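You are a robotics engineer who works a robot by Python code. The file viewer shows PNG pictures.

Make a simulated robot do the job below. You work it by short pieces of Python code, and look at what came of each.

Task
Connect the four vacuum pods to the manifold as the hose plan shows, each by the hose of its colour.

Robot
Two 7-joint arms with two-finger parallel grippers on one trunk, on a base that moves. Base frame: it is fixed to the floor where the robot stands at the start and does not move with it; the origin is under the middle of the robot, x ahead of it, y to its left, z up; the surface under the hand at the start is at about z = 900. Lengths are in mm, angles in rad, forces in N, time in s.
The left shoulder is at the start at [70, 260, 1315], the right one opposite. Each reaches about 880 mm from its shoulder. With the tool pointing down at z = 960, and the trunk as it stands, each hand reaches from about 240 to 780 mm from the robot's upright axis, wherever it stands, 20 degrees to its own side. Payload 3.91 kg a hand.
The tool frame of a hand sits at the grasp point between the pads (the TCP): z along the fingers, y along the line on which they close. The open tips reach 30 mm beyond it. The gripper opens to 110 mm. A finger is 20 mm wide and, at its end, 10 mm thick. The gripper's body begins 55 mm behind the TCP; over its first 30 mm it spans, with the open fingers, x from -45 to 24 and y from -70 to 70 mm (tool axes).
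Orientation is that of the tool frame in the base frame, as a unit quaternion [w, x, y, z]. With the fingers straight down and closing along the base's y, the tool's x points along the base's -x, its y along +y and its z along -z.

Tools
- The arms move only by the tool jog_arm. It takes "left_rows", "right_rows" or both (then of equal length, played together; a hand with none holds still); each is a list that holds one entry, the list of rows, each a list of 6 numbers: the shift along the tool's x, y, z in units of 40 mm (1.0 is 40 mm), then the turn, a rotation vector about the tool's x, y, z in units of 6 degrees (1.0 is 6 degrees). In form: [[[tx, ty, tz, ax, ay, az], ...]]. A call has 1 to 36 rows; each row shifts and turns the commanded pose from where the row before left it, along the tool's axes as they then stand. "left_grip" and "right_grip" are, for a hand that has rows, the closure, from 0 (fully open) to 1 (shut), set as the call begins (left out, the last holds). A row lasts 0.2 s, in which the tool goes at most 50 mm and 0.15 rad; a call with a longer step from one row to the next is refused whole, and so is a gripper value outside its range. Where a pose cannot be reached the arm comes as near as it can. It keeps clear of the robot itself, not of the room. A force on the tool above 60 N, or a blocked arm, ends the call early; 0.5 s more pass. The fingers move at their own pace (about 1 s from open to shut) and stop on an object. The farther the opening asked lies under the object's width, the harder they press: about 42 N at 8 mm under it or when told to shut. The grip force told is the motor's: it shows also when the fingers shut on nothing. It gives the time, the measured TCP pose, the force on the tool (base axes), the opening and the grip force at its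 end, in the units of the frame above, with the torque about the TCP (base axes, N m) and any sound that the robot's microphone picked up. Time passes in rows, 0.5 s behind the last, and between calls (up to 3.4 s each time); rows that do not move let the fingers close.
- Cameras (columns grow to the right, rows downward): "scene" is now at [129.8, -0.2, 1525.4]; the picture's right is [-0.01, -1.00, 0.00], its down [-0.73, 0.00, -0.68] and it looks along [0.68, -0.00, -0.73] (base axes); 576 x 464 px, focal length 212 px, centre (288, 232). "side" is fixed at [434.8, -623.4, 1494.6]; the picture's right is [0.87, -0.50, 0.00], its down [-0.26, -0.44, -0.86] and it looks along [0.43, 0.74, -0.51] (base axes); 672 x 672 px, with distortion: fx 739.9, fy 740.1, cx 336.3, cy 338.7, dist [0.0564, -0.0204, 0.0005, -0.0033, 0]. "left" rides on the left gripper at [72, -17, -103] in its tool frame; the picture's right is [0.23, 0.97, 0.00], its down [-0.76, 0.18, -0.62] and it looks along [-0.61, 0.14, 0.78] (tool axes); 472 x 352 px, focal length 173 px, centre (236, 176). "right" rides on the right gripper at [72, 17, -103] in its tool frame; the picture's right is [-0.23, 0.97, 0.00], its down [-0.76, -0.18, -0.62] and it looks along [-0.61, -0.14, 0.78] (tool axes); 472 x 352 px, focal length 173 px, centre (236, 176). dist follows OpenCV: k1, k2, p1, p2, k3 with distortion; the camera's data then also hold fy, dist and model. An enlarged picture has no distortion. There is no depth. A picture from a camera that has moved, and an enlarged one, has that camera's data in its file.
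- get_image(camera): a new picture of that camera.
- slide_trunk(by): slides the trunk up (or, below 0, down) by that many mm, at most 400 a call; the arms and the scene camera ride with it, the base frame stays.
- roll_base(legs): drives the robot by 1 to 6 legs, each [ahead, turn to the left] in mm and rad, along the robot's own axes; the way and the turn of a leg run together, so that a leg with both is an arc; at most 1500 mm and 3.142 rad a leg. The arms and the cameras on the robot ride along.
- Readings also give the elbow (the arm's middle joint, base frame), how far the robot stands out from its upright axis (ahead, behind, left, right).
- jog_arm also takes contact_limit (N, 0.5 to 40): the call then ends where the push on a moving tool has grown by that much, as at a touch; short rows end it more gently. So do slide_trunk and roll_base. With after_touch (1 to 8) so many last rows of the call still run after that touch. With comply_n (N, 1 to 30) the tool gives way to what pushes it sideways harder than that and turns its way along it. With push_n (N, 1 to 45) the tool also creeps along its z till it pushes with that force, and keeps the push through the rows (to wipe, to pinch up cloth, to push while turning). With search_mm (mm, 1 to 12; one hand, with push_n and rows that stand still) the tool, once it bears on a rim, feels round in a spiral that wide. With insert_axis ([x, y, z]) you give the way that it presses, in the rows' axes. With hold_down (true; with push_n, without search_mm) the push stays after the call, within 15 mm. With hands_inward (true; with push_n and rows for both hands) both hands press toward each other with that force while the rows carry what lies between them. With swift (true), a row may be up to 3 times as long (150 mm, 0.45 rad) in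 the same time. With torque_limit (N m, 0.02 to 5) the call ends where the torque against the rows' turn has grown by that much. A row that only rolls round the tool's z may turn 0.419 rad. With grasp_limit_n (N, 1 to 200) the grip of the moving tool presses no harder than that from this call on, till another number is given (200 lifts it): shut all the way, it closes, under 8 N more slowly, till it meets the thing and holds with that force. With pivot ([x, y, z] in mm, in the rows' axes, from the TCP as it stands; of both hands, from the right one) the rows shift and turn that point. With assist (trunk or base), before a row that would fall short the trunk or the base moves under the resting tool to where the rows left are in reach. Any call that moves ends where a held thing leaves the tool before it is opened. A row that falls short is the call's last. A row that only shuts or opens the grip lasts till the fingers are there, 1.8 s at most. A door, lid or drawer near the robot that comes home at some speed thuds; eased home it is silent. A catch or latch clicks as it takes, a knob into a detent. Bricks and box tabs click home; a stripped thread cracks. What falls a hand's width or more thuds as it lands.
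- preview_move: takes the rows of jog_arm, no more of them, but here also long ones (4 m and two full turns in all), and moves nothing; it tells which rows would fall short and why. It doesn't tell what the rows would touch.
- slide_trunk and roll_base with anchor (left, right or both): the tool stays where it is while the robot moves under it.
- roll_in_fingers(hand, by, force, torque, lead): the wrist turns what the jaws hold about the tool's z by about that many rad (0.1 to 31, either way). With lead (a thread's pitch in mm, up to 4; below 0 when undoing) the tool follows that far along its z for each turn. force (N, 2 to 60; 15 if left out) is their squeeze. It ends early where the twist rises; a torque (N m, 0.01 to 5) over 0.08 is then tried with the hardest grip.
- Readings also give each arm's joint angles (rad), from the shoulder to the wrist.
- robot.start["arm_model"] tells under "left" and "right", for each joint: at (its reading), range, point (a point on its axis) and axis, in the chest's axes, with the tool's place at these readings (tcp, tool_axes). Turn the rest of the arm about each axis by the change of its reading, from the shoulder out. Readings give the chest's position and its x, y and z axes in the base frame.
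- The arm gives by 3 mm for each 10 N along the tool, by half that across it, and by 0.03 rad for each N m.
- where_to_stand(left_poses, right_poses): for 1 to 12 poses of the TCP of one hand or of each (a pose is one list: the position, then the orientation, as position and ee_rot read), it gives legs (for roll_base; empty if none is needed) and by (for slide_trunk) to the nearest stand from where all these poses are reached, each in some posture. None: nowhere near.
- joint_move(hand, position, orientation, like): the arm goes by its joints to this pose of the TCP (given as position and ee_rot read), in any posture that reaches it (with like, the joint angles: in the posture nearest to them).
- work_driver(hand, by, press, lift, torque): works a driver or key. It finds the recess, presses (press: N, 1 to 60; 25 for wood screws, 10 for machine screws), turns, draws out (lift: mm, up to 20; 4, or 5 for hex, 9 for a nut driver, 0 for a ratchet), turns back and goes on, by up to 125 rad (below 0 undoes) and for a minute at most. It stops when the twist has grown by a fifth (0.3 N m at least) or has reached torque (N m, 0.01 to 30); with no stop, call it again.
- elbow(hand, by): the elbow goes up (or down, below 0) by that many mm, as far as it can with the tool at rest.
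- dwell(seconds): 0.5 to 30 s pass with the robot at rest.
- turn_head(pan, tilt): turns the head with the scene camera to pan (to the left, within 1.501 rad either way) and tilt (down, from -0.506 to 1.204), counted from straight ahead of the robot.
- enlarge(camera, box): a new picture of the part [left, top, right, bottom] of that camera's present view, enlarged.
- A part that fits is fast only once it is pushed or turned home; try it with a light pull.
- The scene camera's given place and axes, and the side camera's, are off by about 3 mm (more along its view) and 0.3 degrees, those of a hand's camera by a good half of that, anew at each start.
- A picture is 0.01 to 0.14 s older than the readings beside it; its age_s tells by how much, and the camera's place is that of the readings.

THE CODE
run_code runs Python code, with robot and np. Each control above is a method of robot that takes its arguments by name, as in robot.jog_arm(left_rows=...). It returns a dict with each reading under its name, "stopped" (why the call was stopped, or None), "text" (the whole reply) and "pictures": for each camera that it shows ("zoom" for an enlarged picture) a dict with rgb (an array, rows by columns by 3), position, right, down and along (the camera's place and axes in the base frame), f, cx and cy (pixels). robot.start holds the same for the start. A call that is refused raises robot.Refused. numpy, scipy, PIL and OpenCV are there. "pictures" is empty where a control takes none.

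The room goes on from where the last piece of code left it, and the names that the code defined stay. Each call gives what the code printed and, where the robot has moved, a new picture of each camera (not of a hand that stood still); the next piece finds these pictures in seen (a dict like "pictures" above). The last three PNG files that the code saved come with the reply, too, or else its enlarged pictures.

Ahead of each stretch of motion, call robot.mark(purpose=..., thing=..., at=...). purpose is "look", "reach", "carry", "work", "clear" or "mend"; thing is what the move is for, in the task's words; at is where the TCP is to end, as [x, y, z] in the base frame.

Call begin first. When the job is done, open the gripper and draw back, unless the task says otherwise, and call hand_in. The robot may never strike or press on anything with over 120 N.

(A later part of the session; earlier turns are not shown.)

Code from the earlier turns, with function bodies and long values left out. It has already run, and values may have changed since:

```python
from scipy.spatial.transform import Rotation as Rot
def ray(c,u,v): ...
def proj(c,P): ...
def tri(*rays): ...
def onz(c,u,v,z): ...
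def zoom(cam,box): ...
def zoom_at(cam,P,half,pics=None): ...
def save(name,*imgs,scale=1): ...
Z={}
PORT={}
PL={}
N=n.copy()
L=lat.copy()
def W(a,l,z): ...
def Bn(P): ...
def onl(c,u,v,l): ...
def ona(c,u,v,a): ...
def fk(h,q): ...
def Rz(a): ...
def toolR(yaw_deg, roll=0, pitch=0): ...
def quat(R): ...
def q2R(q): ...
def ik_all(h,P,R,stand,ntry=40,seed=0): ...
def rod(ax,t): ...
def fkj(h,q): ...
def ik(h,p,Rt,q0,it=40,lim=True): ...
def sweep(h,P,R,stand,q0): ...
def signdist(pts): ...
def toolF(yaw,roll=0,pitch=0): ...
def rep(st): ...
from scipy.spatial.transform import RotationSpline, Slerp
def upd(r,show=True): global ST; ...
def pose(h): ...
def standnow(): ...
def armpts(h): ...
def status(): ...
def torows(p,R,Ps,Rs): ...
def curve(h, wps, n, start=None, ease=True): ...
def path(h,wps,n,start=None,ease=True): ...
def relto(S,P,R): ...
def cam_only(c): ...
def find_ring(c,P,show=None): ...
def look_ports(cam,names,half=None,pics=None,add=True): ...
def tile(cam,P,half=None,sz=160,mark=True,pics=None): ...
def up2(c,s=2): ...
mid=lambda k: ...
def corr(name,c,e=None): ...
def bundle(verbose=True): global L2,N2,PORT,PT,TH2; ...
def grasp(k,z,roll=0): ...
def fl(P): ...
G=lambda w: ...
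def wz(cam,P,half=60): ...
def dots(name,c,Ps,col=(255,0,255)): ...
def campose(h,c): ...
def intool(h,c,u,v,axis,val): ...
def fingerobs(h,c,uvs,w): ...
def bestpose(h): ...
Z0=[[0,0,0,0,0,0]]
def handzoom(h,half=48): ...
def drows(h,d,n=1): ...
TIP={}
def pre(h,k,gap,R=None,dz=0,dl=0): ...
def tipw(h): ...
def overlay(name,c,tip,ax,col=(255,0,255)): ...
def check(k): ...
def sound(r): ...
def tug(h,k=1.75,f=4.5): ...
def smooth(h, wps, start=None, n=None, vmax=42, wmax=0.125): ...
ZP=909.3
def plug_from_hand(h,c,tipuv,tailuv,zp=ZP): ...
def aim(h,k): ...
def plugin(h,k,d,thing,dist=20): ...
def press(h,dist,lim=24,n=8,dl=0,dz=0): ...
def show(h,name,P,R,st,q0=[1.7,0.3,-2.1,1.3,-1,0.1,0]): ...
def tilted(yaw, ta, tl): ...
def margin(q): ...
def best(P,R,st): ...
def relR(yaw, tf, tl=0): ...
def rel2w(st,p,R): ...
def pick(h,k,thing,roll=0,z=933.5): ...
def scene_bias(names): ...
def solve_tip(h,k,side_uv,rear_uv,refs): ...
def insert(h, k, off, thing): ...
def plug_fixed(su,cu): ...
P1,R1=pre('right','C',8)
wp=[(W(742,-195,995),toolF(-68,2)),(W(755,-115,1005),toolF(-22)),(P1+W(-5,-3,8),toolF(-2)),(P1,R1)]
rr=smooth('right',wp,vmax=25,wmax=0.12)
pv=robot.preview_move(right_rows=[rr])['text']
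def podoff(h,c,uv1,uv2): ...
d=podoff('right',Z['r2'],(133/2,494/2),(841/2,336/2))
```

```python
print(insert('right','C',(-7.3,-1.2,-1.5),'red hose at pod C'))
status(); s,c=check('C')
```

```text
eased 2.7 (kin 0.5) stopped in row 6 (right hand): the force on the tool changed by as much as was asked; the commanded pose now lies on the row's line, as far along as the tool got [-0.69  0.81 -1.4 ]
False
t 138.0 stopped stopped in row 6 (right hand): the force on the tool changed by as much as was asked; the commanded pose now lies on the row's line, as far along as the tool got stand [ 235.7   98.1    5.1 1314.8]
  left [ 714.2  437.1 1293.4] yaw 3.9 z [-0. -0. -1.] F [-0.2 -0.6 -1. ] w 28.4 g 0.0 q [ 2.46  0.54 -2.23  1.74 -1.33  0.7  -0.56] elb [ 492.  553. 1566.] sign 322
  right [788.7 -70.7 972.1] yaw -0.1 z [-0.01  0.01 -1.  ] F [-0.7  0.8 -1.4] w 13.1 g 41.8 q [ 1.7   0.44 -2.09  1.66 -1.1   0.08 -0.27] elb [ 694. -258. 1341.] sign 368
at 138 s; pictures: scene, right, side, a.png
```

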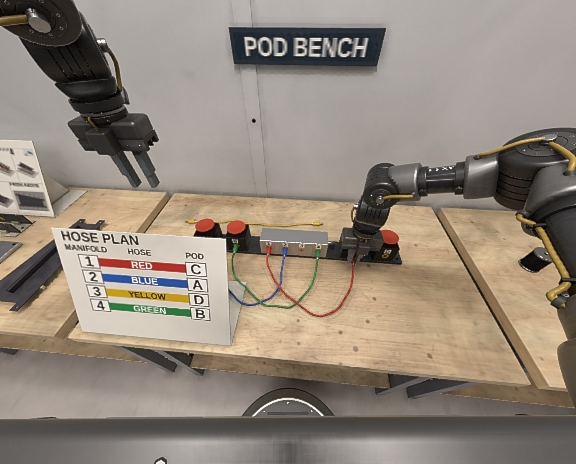

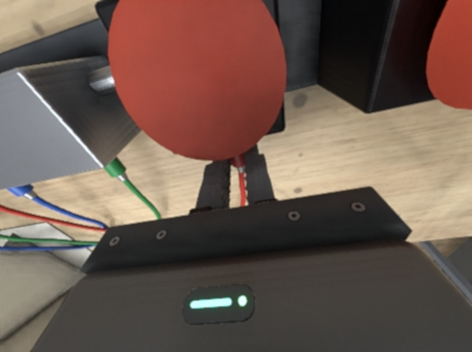

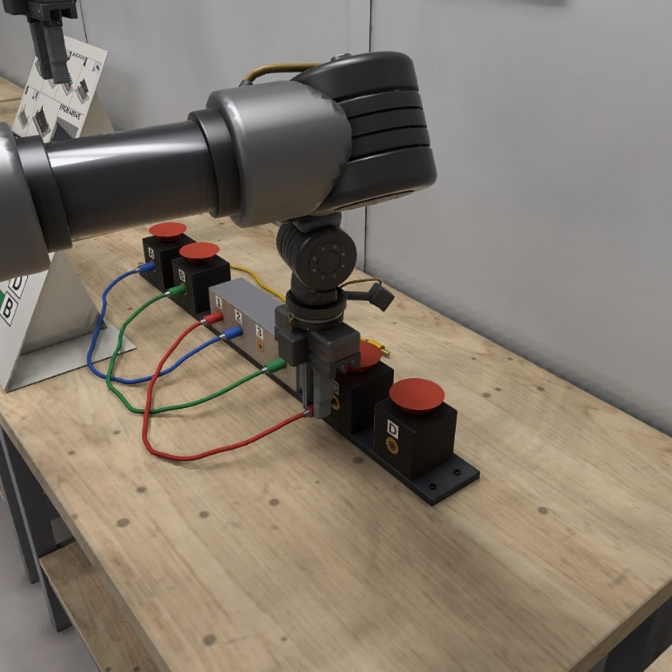

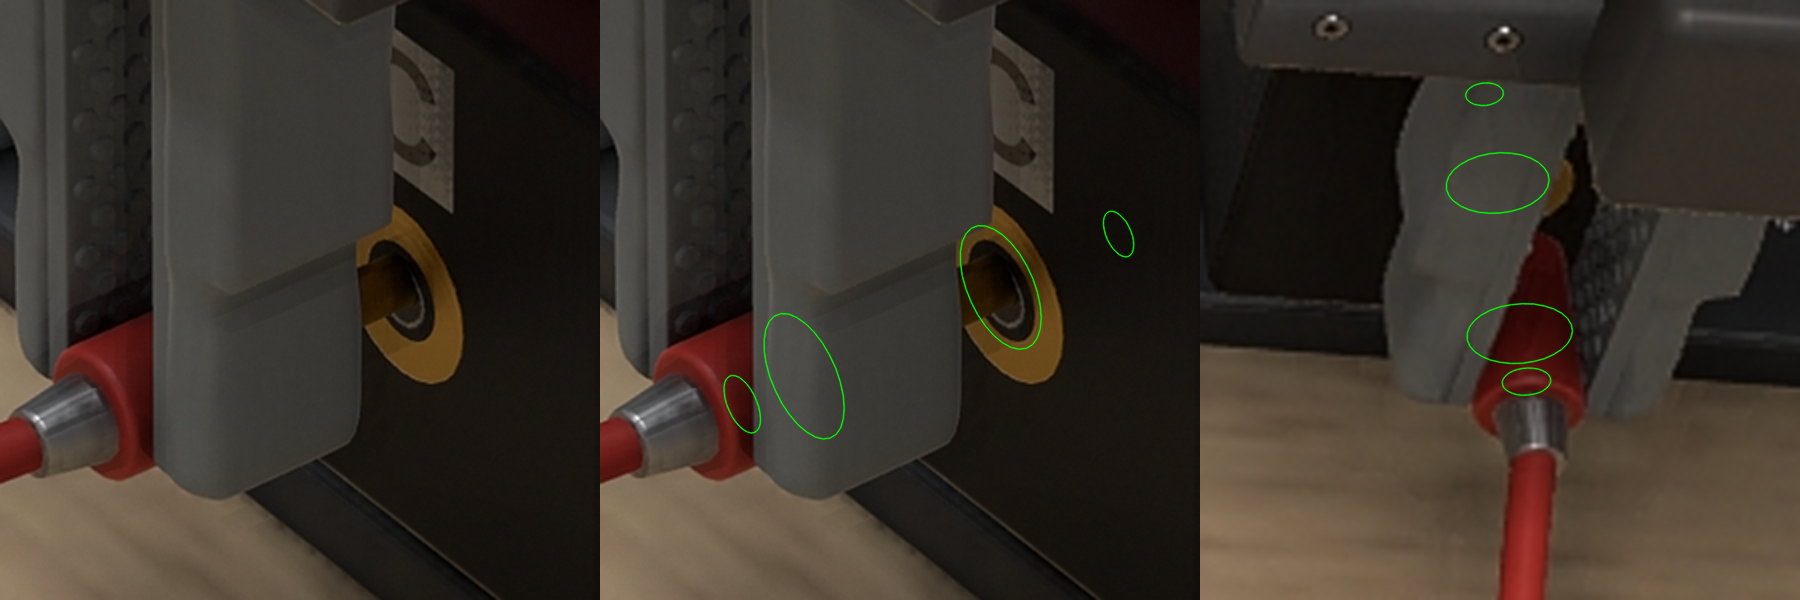

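```python
r=press('right',23,dl=0.3,dz=-0.7)
if sound(r):
    robot.mark(purpose='work',thing='light pull on red hose at pod C',at=fl(pose('right')[0]))
    r=tug('right',f=5)
status(); s,c=check('C')
g=mid('yelR'); Z['fs']=up2(tile('side',g,sz=300)); Z['fc']=up2(tile('scene',g,sz=150),4)
save('b.png',dots('side',Z['fs'],PL['yelR']),dots('scene',Z['fc'],PL['yelR']))
```

```text
press right F [-17.47   0.77   1.2 ] ['heard: snap'] None tip [834.66 -70.42 946.99]
pull right 12.8 F [ 8.69 -1.7  -0.21] [] tip [834.43 -70.04 947.01]
t 141.2 stopped None stand [ 237.1   97.9    5.1 1315.3]
  left [ 715.2  437.3 1292.2] yaw 4.1 z [-0.  0. -1.] F [-0.8 -0.2  0.2] w 28.4 g 0.1 q [ 2.46  0.54 -2.23  1.74 -1.33  0.7  -0.56] elb [ 494.  558. 1562.] sign 322
  right [803.  -71.3 971.7] yaw -0.2 z [ 0.01  0.01 -1.  ] F [10.3 -2.3 -1. ] w 13.1 g 41.7 q [ 1.69  0.43 -2.09  1.61 -1.09  0.08 -0.3 ] elb [ 693. -257. 1342.] sign 371
at 141 s; pictures: scene, right, side, a.png, b.png
```

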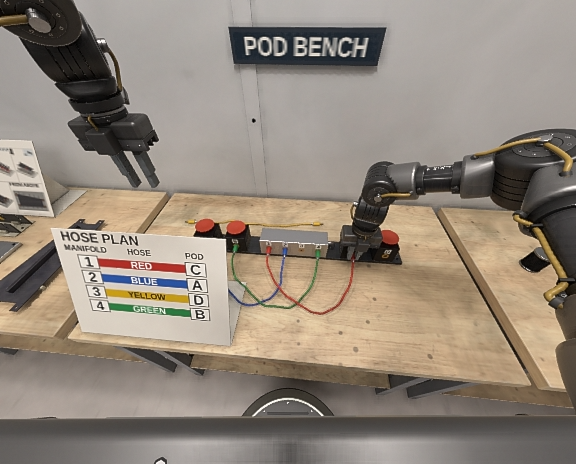

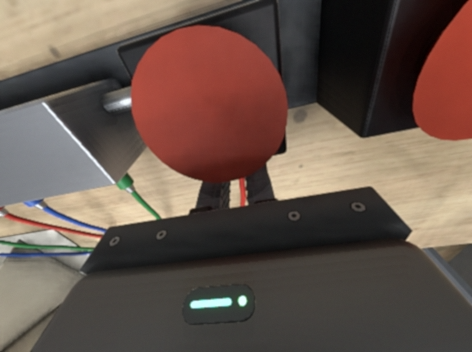

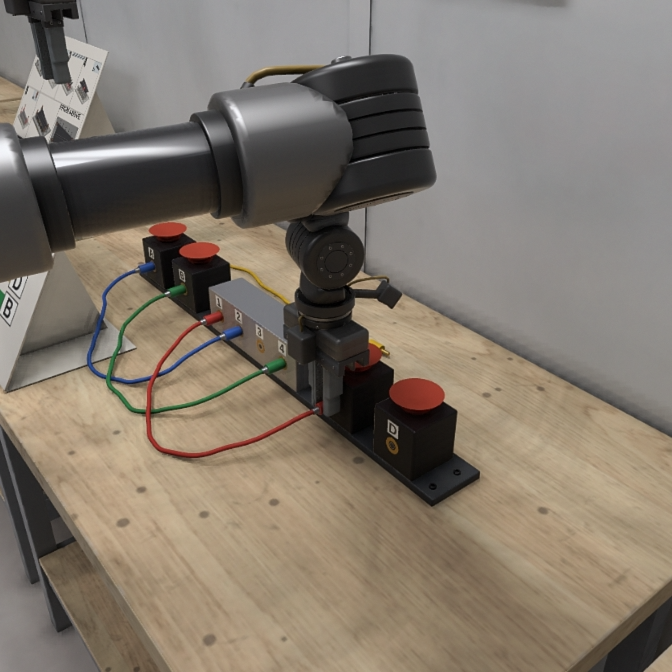

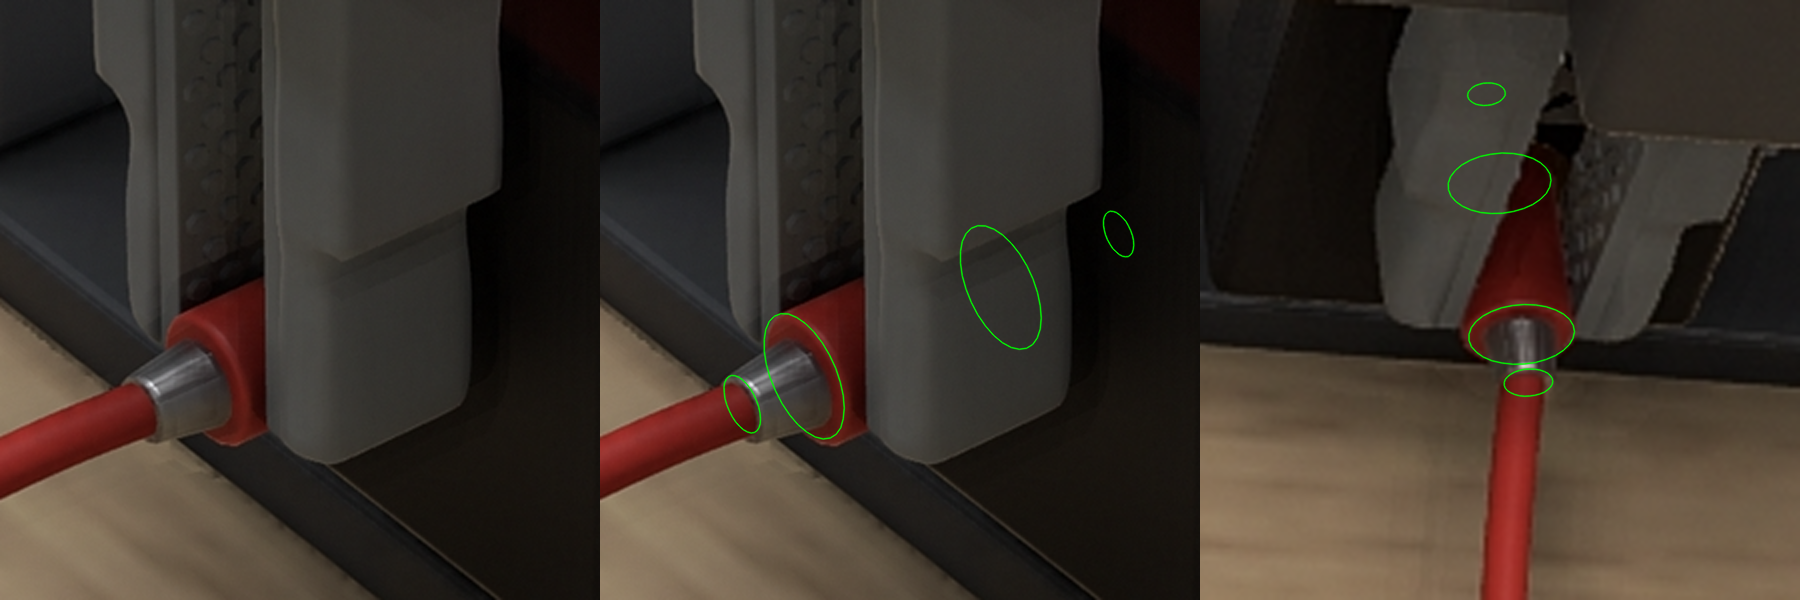

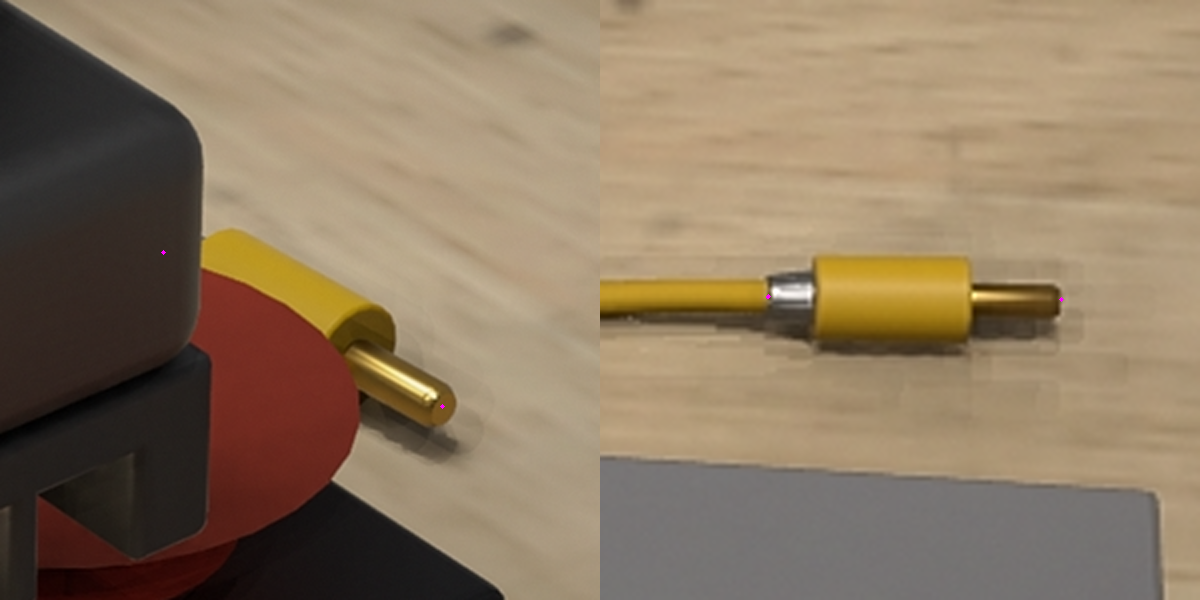

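```python
S3=(236,98,29.5,1315); GD=32
Pg,Rg=grasp('yelR',1075,2); Pr,Rr=relto(S3,Pg,Rg); print(Bn(Pg),Bn(Pr))
Rmid=Slerp([0,1],Rot.from_matrix([toolF(0),Rr]))(0.45).as_matrix()
p0,R0_=bestpose('right')
rr=Z0*3+smooth('right',[(W(793,-73,1052),toolF(0)),(W(830,-170,1082),Rmid),(Pr,Rr)],(p0-4.5*N,R0_)); print(len(rr))
pv=robot.preview_move(right_rows=[rr])['text']; print(pv)
if 'every row is in reach' in pv:
    robot.mark(purpose='clear',thing='red hose',at=fl(Pr))
    r=upd(robot.jog_arm(right_rows=[rr],right_grip=G(27)),False); print(sound(r))
    if not r['stopped']:
        robot.mark(purpose='reach',thing='yellow hose',at=fl(Pg))
        r=upd(robot.roll_base(legs=[[0,float(np.radians(29.5-standnow()[2]))]])); print(sound(r))
        P,R=grasp('yelR',968,2); P2,R2=grasp('yelR',934,2)
        rr=smooth('right',[(P,R)],vmax=30)
        pv=robot.preview_move(right_rows=[rr+path('right',[(1,P2,R2)],3,(P,R))])['text']; print(pv)
        if 'every row is in reach' in pv and not r['stopped']:
            robot.mark(purpose='reach',thing='yellow hose',at=fl(P2))
            r=upd(robot.jog_arm(right_rows=[rr+Z0]))
            Z['r']=wz('right',mid('yelR')); save('a.png',dots('right',Z['r'],PL['yelR']),scale=2); print(Bn(bestpose('right')[0]-P))
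```

```text
[ 981.54   49.96 1075.  ] [ 894.46 -254.29 1075.  ]
23
every row is in reach
[]
t 149.5 stopped None stand [ 236.    97.3   30.3 1313.3]
  left [ 523.5  608.9 1293.7] yaw 29.1 z [-0. -0. -1.] F [-0.4  0.4 -0.5] w 28.4 g 0.1 q [ 2.46  0.54 -2.23  1.74 -1.33  0.7  -0.56] elb [ 273.  622. 1563.] sign 340
  right [ 982.8   60.9 1074.7] yaw -84.3 z [ 0.03 -0.01 -1.  ] F [-0.5  0.5  0.4] w 27.2 g 0.0 q [ 1.83  0.61 -2.09  1.14 -1.31  0.32  0.96] elb [ 799.  -98. 1383.] sign 397
[]
every row is in reach
t 151.1 stopped None stand [ 235.8   97.6   30.3 1313.3]
  left [ 523.4  609.2 1293.6] yaw 29.1 z [-0. -0. -1.] F [-0.   0.6 -0.6] w 28.4 g 0.0 q [ 2.46  0.54 -2.23  1.74 -1.33  0.7  -0.56] elb [ 273.  622. 1563.] sign 340
  right [985.5  50.2 967.8] yaw -85.5 z [ 0.04  0.   -1.  ] F [ 0.2 -0.1  0.8] w 27.2 g 0.0 q [ 1.62  0.62 -2.08  1.08 -1.14  0.22  0.96] elb [ 806.  -98. 1315.] sign 378
[0.53 0.73 0.14]
at 151 s; pictures: scene, right, left, side, a.png
```

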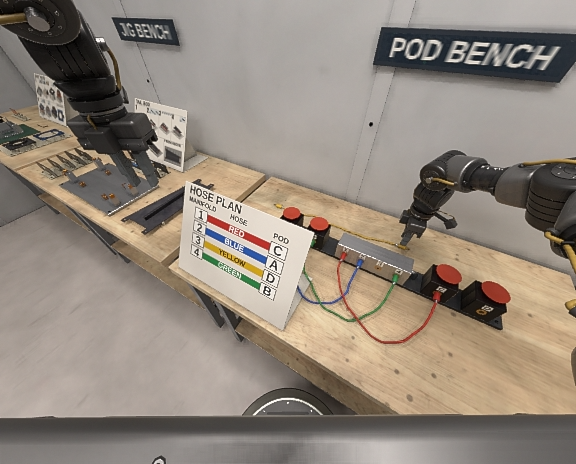

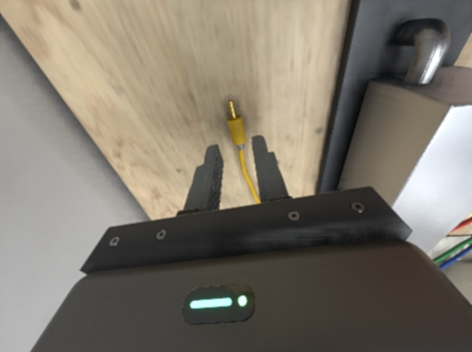

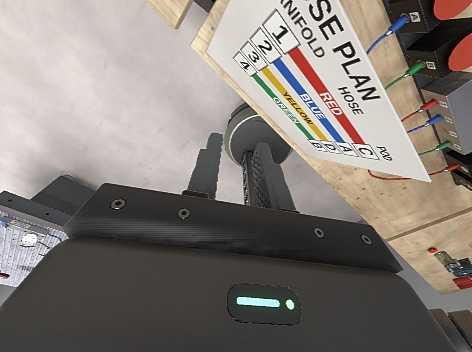

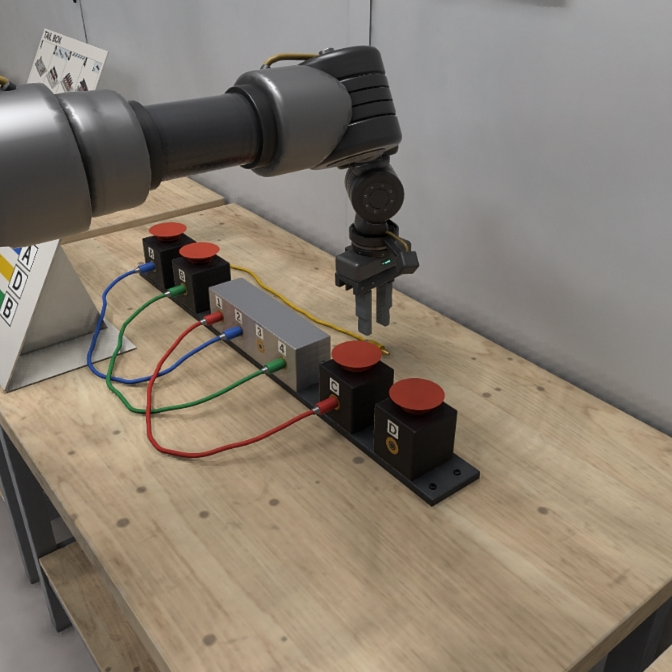

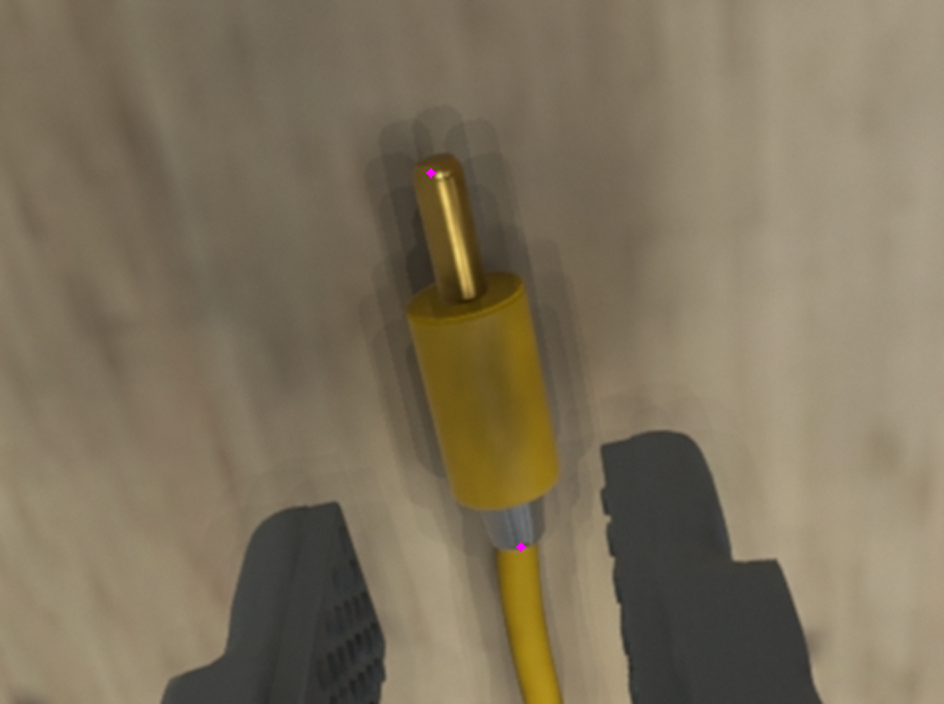

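```python
PL['yelR']=plug_from_hand('right',Z['r'],(218.5,80.5),(258.5,271.5)); GD=32.3
P,R=pick('right','yelR','yellow hose',2,933.4)
```

```text
right tip [988.55  16.55 909.3 ] tail [986.14  66.94 909.3 ] len 50.4
error [-1.38 -0.96  0.39] tool [ 0.89  1.41 -0.44] None [-0.78 -0.5  -0.2 ]
t 153.9 stopped None stand [ 235.8   97.6   30.3 1313.3]
  left [ 523.4  609.2 1293.6] yaw 29.1 z [-0. -0. -1.] F [ 0.2 -0.3 -0.4] w 28.4 g 0.1 q [ 2.46  0.54 -2.23  1.74 -1.33  0.7  -0.56] elb [ 273.  622. 1563.] sign 340
  right [984.1  47.4 933.7] yaw -87.2 z [ 0.03  0.   -1.  ] F [ 0.3 -0.8 -0.4] w 13.4 g 42.0 q [ 1.55  0.6  -2.07  1.03 -1.09  0.21  0.97] elb [ 806.  -90. 1293.] sign 374
[985.11  47.86 933.48]
at 154 s; pictures: scene, right, side, a.png
```

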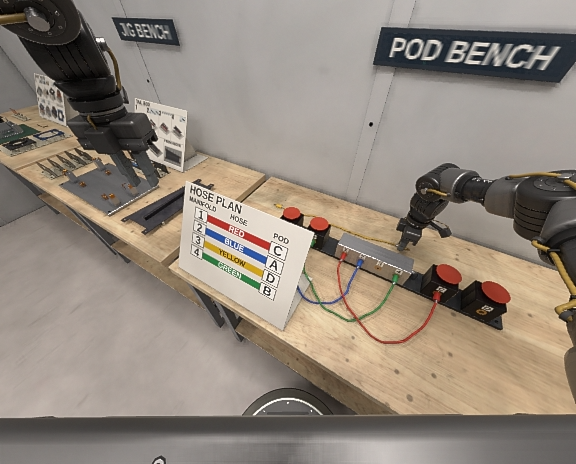

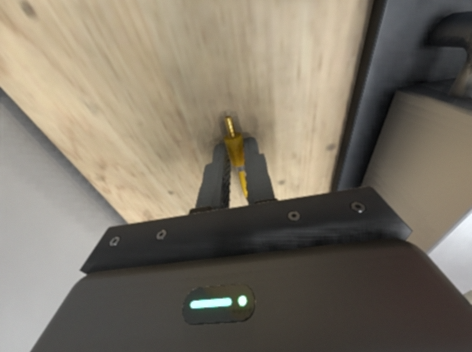

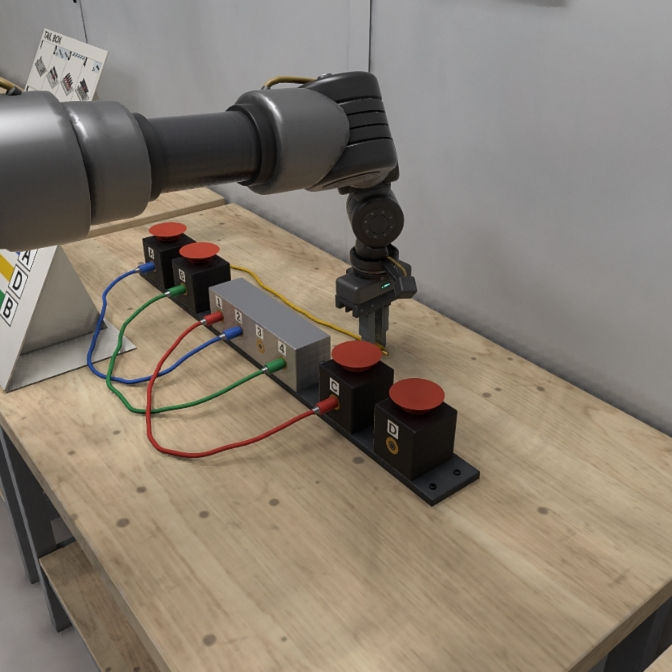

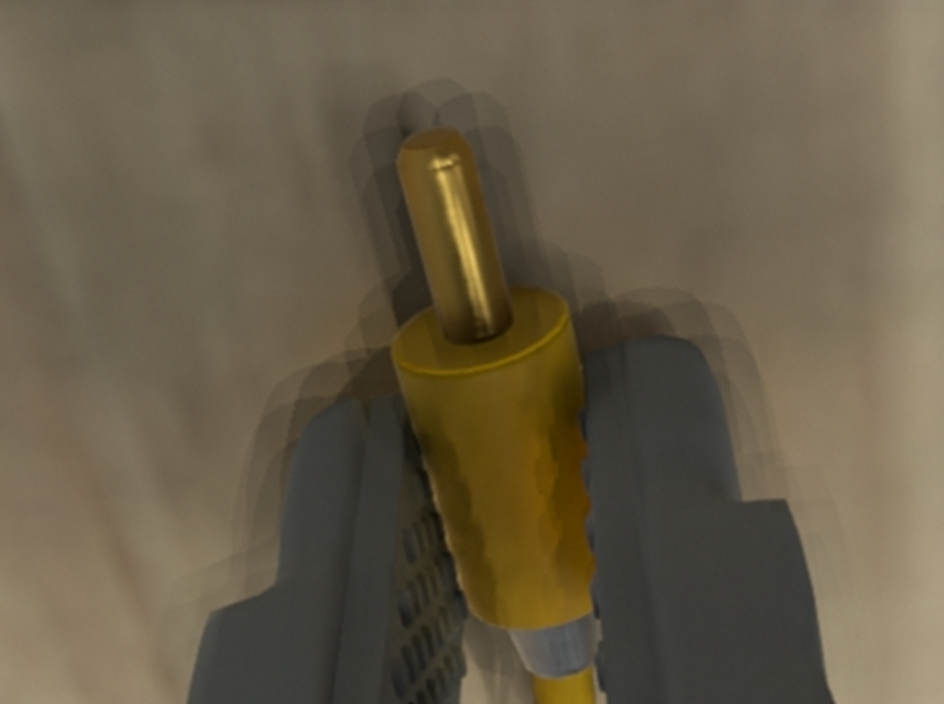

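```python
p,R=bestpose('right'); TIP['right']=intool('right',Z['r'],216,70,2,(p[2]-ZP)+0.6); print(TIP['right']); TIP['right'][1]=0
C=W(235.6,97.6,0); Q=Rz(np.radians(standnow()[2]-37.7))
red=[(W(1010,145,1300),tilted(-84,32,12)),(W(1003,138,1450),tilted(-76,48,21)),(W(975,130,1560),tilted(-66,52,26))]
wp=[(W(988,50,1060),tilted(-88,7,0))]+[(C+Q@(P-C),Q@R) for P,R in red]
print([Bn(w[0]).round() for w in wp])
rr=smooth('right',wp,vmax=26); print(len(rr))
pv=robot.preview_move(right_rows=[rr])['text']; print(pv)
if 'every row is in reach' in pv:
    robot.mark(purpose='carry',thing='yellow hose',at=fl(wp[-1][0]))
    r=upd(robot.jog_arm(right_rows=[rr])); print(sound(r))
```

```text
[32.19  0.45 24.78]
[array([ 988.,   50., 1060.]), array([1010.,   45., 1300.]), array([1002.,   39., 1450.]), array([ 973.,   35., 1560.])]
27
every row is in reach
t 159.8 stopped None stand [ 235.5   97.5   30.3 1313.2]
  left [ 523.1  609.1 1293.7] yaw 29.1 z [-0. -0. -1.] F [ 0.1 -0.4  0.1] w 28.4 g 0.1 q [ 2.46  0.54 -2.23  1.74 -1.33  0.7  -0.56] elb [ 273.  622. 1563.] sign 340
  right [ 970.7   34.4 1559. ] yaw -72.2 z [ 0.8   0.28 -0.53] F [ 0.3 -0.1 -1. ] w 13.4 g 42.2 q [ 2.7   0.73 -2.03  1.44 -1.31  0.01  0.86] elb [ 668. -221. 1579.] sign 450
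[]
at 160 s; pictures: scene, right, side
```

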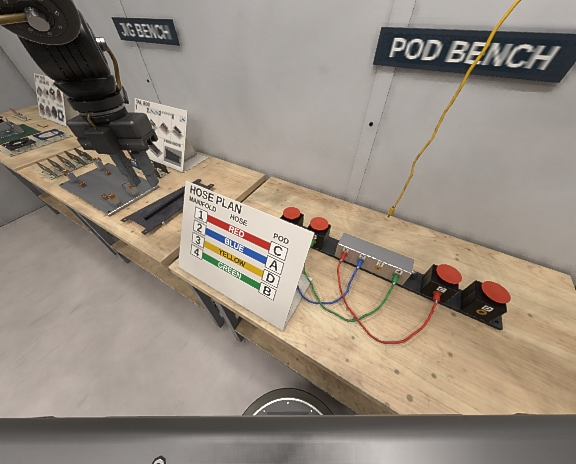

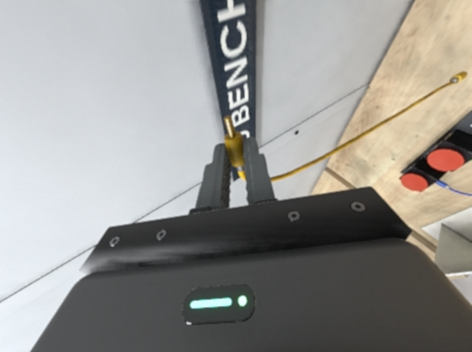

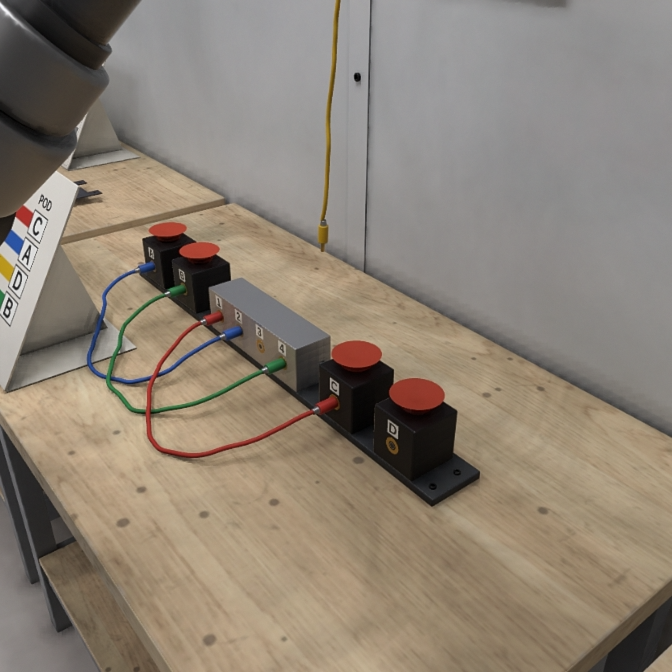

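```python
t,e=tri(ray(corr('scene',seen['scene']),387.5,219),ray(corr('side',seen['side']),323,251)); print(Bn(t),e)
for a in(770,805): show('right','port3',W(a,103,946)-toolF(0,5)@[0,0,25],toolF(0,5),(235.5,97.6,-4,1315))
if t[2]>1030:
    p,R=bestpose('right'); dth=np.radians(-2.3-standnow()[2]); C=W(*standnow()[:2],0)
    robot.mark(purpose='carry',thing='yellow hose',at=fl(C+Rz(dth)@(p-C)))
    r=upd(robot.roll_base(legs=[[0,float(dth)]])); print(sound(r))
```

```text
[ 951.79  134.28 1043.11] [3.916864505478905, 3.9168645054786713]
port3 (235.5, 97.6, -4, 1315) 16 [ 1.68 -0.15 -2.13  1.3  -0.95  0.27 -0.13] [ 661. -109. 1341.] j3 range -2.51 -1.56
port3 (235.5, 97.6, -4, 1315) 17 [ 1.67 -0.21 -2.18  1.11 -0.94  0.37 -0.23] [ 658.  -90. 1333.] j3 range -2.55 -1.55
t 167.3 stopped None stand [ 235.6   97.8   -3.2 1313.5]
  left [ 758.8  364.6 1293.1] yaw -4.2 z [-0.  0. -1.] F [ 0.2 -0.2  0.5] w 28.4 g 0.0 q [ 2.46  0.54 -2.23  1.74 -1.34  0.7  -0.56] elb [ 554.  514. 1567.] sign 333
  right [ 813.6 -362.9 1558.2] yaw -105.7 z [ 0.82 -0.21 -0.53] F [ 0.5  0.4 -0.6] w 13.4 g 42.0 q [ 2.7   0.73 -2.02  1.44 -1.32  0.01  0.85] elb [ 421. -404. 1584.] sign 584
[]
at 168 s; pictures: scene, right, left, side
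```

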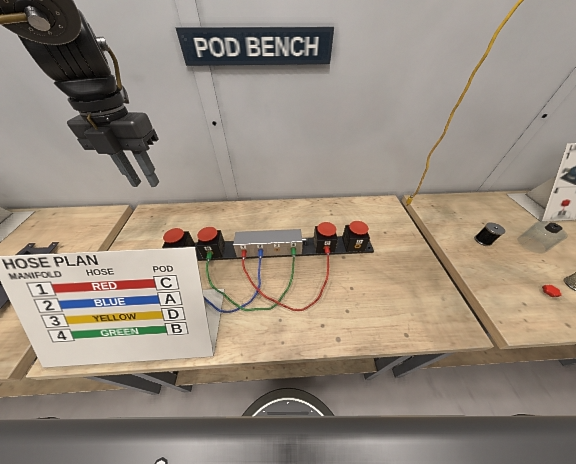

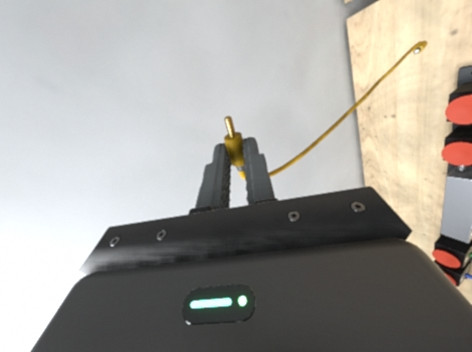

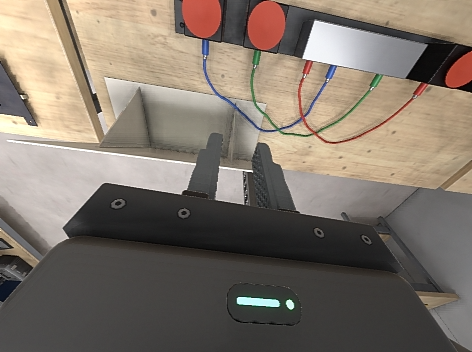

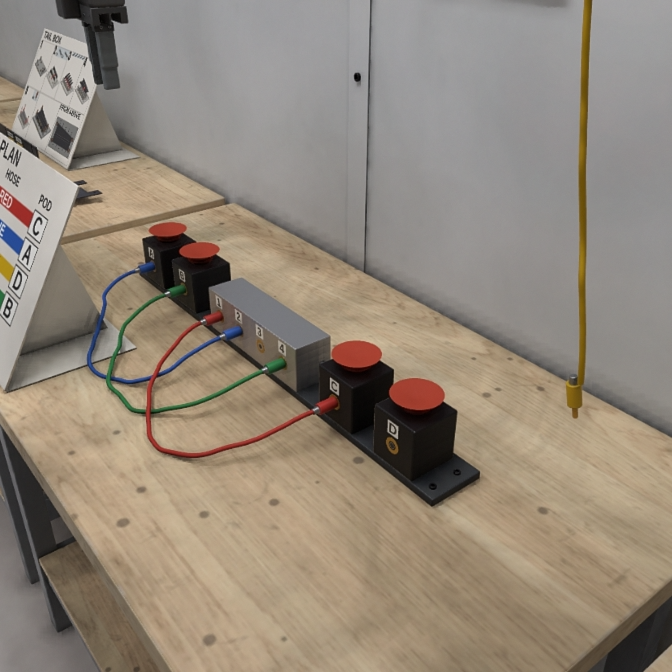

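```python
st=standnow()
wp=[rel2w(st,p,relR(yaw,tf,tl)) for p,yaw,tf,tl in[((555,-418,1548),-48,42,28),((525,-412,1512),-17,34,27),((515,-410,1478),-4,29,26)]]
for P,R in wp:
    b=best(Bn(P),R,st); print(Bn(P),Bn(R[:,0]),None if b is None else (b[0],margin(b[0]).min()))
rr=smooth('right',wp,vmax=18,wmax=0.11); print(len(rr))
pv=robot.preview_move(right_rows=[rr])['text']; print(pv)
if 'every row is in reach' in pv:
    robot.mark(purpose='carry',thing='yellow hose',at=fl(wp[-1][0]))
    r=upd(robot.jog_arm(right_rows=[rr])); print(sound(r))
```

```text
[ 766.49 -350.35 1548.  ] [ 0.58 -0.81  0.11] (array([ 2.75,  0.85, -2.1 ,  1.25, -1.22,  0.72, -0.08]), np.float64(0.22111957787119696))
[ 736.86 -342.69 1512.  ] [ 0.81 -0.43  0.39] (array([ 2.81,  0.86, -2.21,  1.38, -1.25,  0.79, -0.58]), np.float64(0.15845901010078212))
[ 726.99 -340.14 1478.  ] [ 0.87 -0.22  0.44] (array([ 2.81,  0.88, -2.25,  1.46, -1.25,  0.81, -0.79]), np.float64(0.15643814684618862))
18
every row is in reach
t 176.8 stopped None stand [ 235.8   97.5   -3.2 1314. ]
  left [ 757.6  364.4 1293.9] yaw -4.2 z [-0.  0. -1.] F [-0.7  0.8  0. ] w 28.4 g 0.1 q [ 2.46  0.54 -2.23  1.73 -1.34  0.7  -0.56] elb [ 554.  514. 1567.] sign 334
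  right [ 728.6 -338.7 1477.8] yaw -14.4 z [ 0.49  0.39 -0.78] F [ 0.3 -0.1  0.5] w 13.4 g 42.8 q [ 2.79  0.89 -2.21  1.45 -1.29  0.79 -0.8 ] elb [ 381. -447. 1550.] sign 584
[]
at 177 s; pictures: scene, right, side
```

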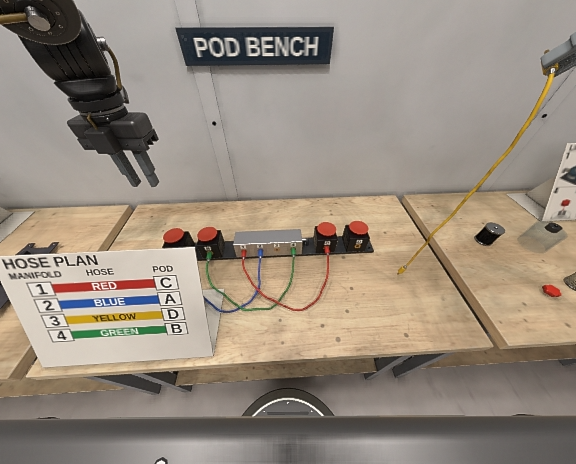

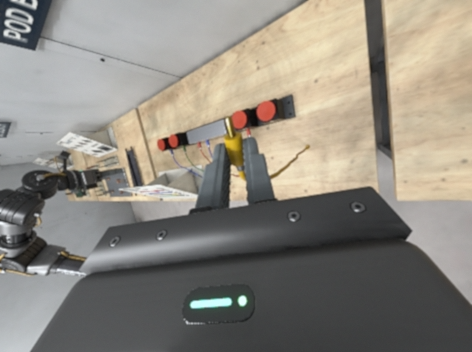

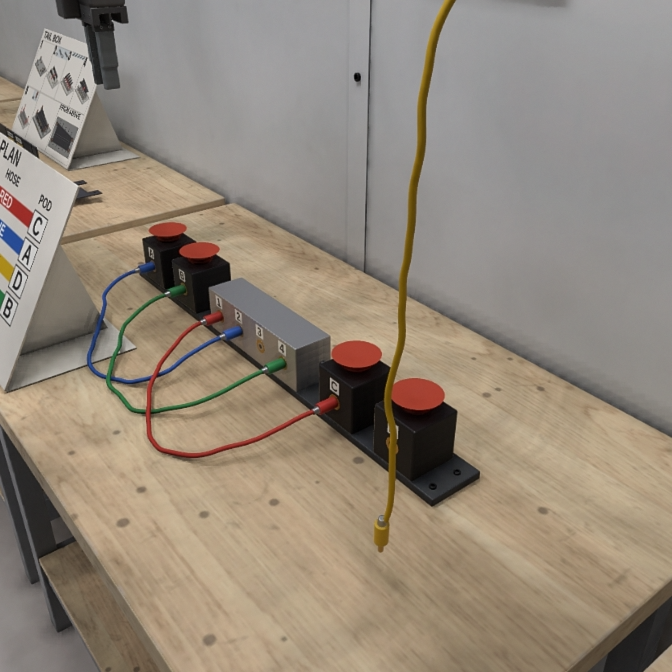

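```python
P1,R1=pre('right','3',7,toolF(0,4))
wp=[(W(732,-308,1420),tilted(-4,26,22)),(W(742,-200,1320),tilted(10,15,13)),(W(755,-25,1180),tilted(10,5,7)),(W(774,94,1045),R1),(P1,R1)]
rr=smooth('right',wp,vmax=30); print(len(rr))
pv=robot.preview_move(right_rows=[rr+[[0.85,0,0,0,0,0]]])['text']; print(pv)
if 'every row is in reach' in pv:
    robot.mark(purpose='carry',thing='yellow hose',at=fl(P1))
    r=upd(robot.jog_arm(right_rows=[rr+Z0])); print(sound(r))
Z['r2']=zoom('right',[190,50,380,192]); save('c.png',Z['r2']['rgb'],scale=2)
save('a.png',*aim('right','3')); save('b.png',np.clip(np.hstack([Z['s3']['rgb'],Z['c3']['rgb']])*1.8,0,255))
```

```text
26
every row is in reach
t 188.0 stopped None stand [ 234.9   99.5   -3.2 1313.6]
  left [ 757.6  364.7 1293.8] yaw -4.2 z [-0.  0. -1.] F [-1.   0.2  0.3] w 28.4 g 0.0 q [ 2.46  0.53 -2.23  1.73 -1.34  0.71 -0.56] elb [ 554.  514. 1567.] sign 334
  right [774.8 100.4 972. ] yaw 0.0 z [-0.    0.07 -1.  ] F [ 0.2 -0.4  0.4] w 13.4 g 42.3 q [ 1.7  -0.15 -2.15  1.3  -0.95  0.29 -0.12] elb [ 666. -103. 1346.] sign 218
[]
right 3 tip [808.53 102.3  947.83] port [817.8  102.68 946.28]
at 188 s; pictures: scene, right, side, c.png, a.png, b.png
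```

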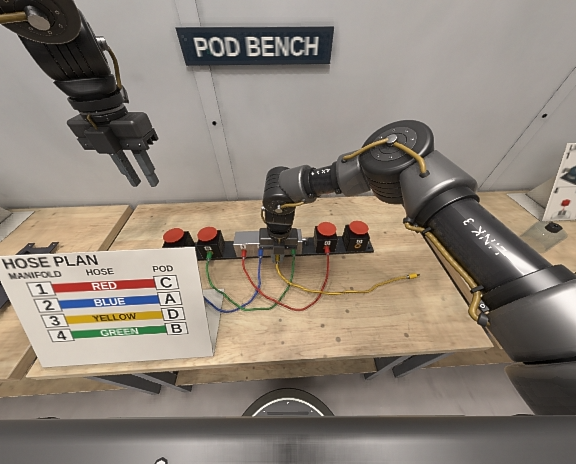

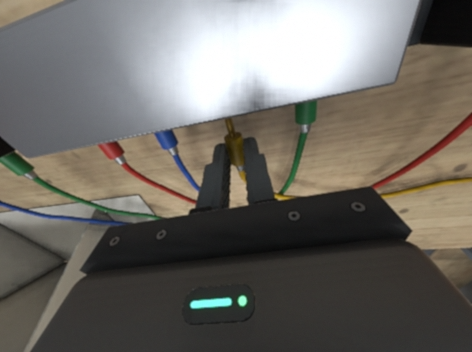

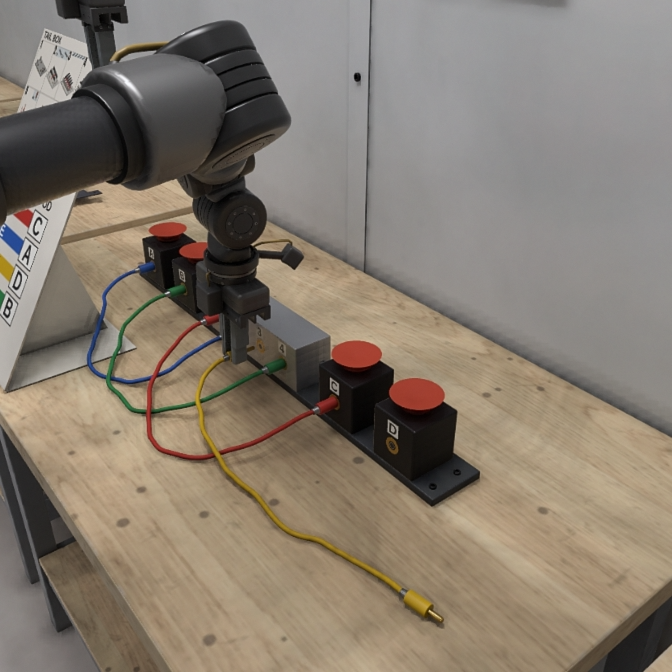

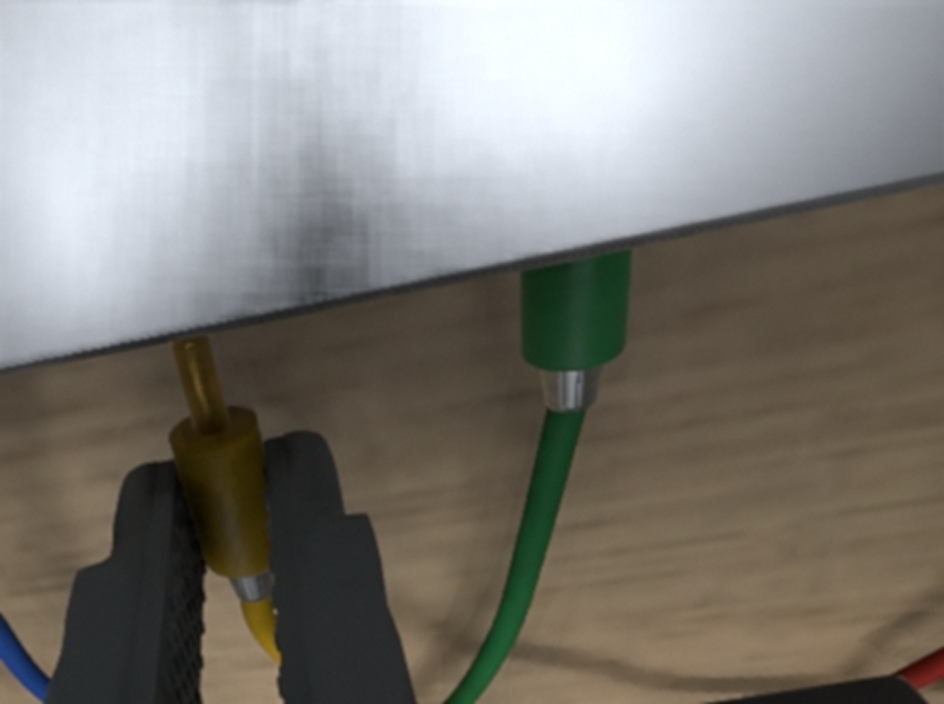

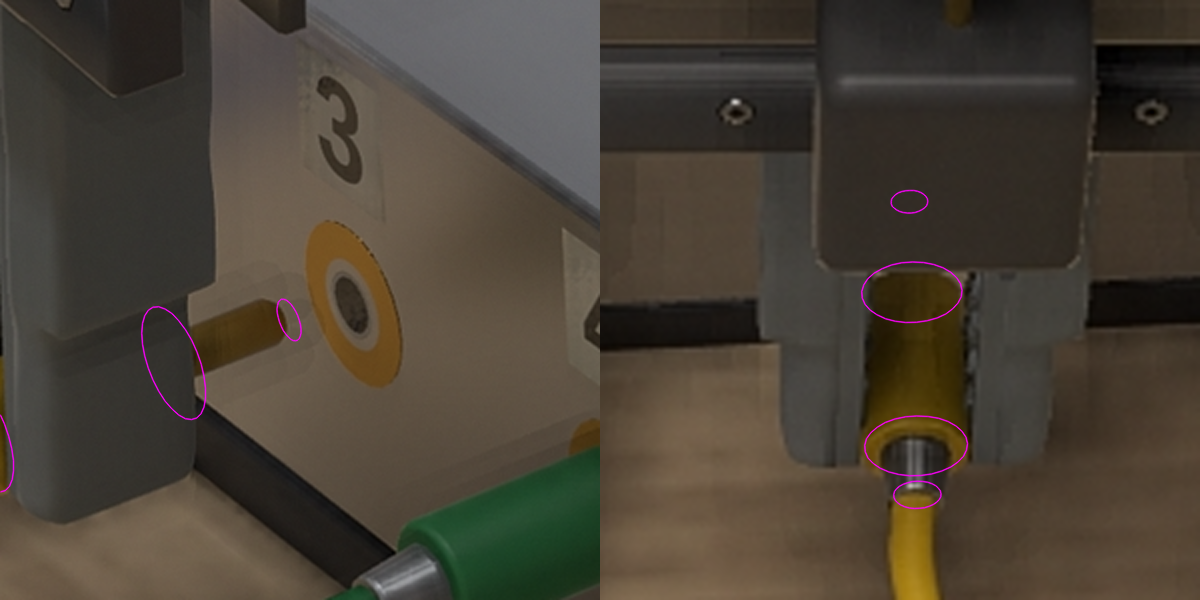

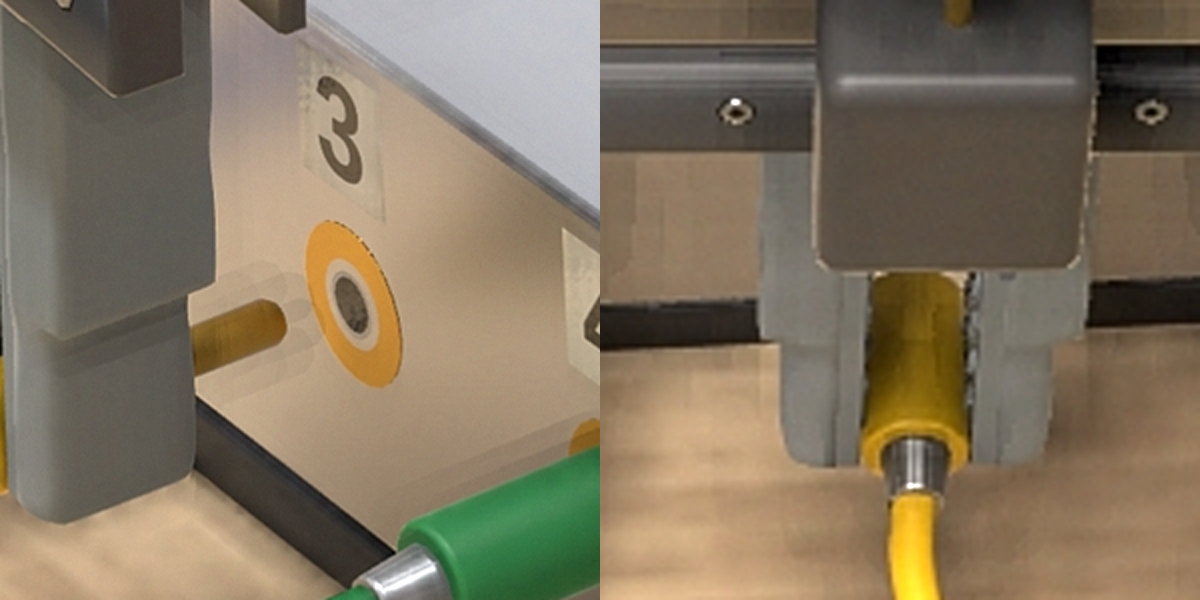

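```python
T=solve_tip('right','3',(280,319),(313,450),'D')
p,R=campose('right',Z['r2']); tp=p+R@TIP['right']
for zo in (0,1.5):
    g=onz(corr('right',Z['r2']),567/2,400/2,tp[2]-zo); print('green tail from tip',Bn(g-tp))
save('a.png',Z['s3']['rgb'])
```

```text
scene bias [[0.0, -0.3, -0.2]]
tip - port [-10.     0.35   1.73] [0.12 0.12] kin [-9.26 -0.38  1.55]
green tail from tip [-22.   -54.78   0.  ]
green tail from tip [-22.77 -55.11  -1.5 ]
at 188 s; pictures: a.png
```

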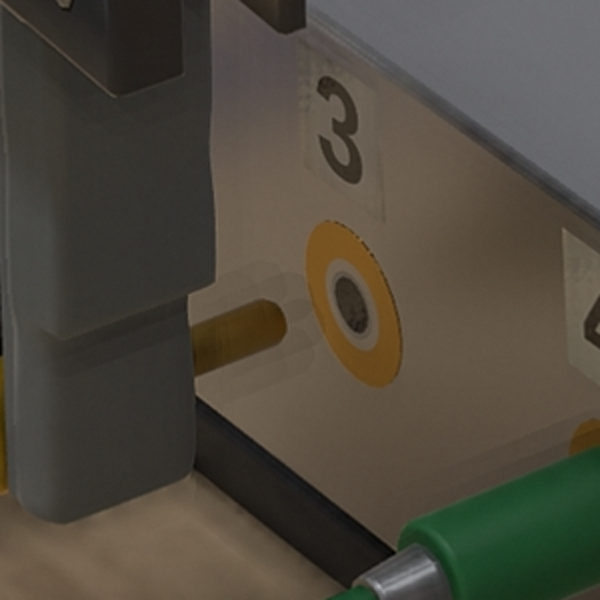

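```python
print(insert('right','3',(-10.2,0.0,1.9),'yellow hose at manifold port 3'))
status(); s,c=check('3')
sd=robot.get_image(camera='side')['pictures']['side']
g=onz(corr('side',sd),422,606,ZP); print(Bn(g))
Z['fs']=up2(tile('side',g,sz=330)); Z['fc']=up2(tile('scene',g,sz=165),4)
save('b.png',Z['fs']['rgb'],Z['fc']['rgb'])
```

```text
eased 1.3 (kin 0.8) stopped in row 6 (right hand): the force on the tool changed by as much as was asked; the commanded pose now lies on the row's line, as far along as the tool got [-0.14 -0.28  0.6 ]
False
t 189.8 stopped stopped in row 6 (right hand): the force on the tool changed by as much as was asked; the commanded pose now lies on the row's line, as far along as the tool got stand [ 234.8   99.4   -3.2 1313.6]
  left [ 757.5  364.7 1293.9] yaw -4.2 z [-0.  0. -1.] F [-0.3  0.1  0.6] w 28.4 g 0.1 q [ 2.46  0.53 -2.23  1.73 -1.34  0.71 -0.56] elb [ 554.  514. 1567.] sign 334
  right [787.2 100.2 969.7] yaw -0.1 z [-0.    0.07 -1.  ] F [-0.1 -0.3  0.6] w 13.4 g 41.8 q [ 1.69 -0.16 -2.16  1.23 -0.94  0.32 -0.15] elb [ 665.  -99. 1339.] sign 223
[ 710.62 -345.27  909.3 ]
at 190 s; pictures: scene, right, side, a.png, b.png
```

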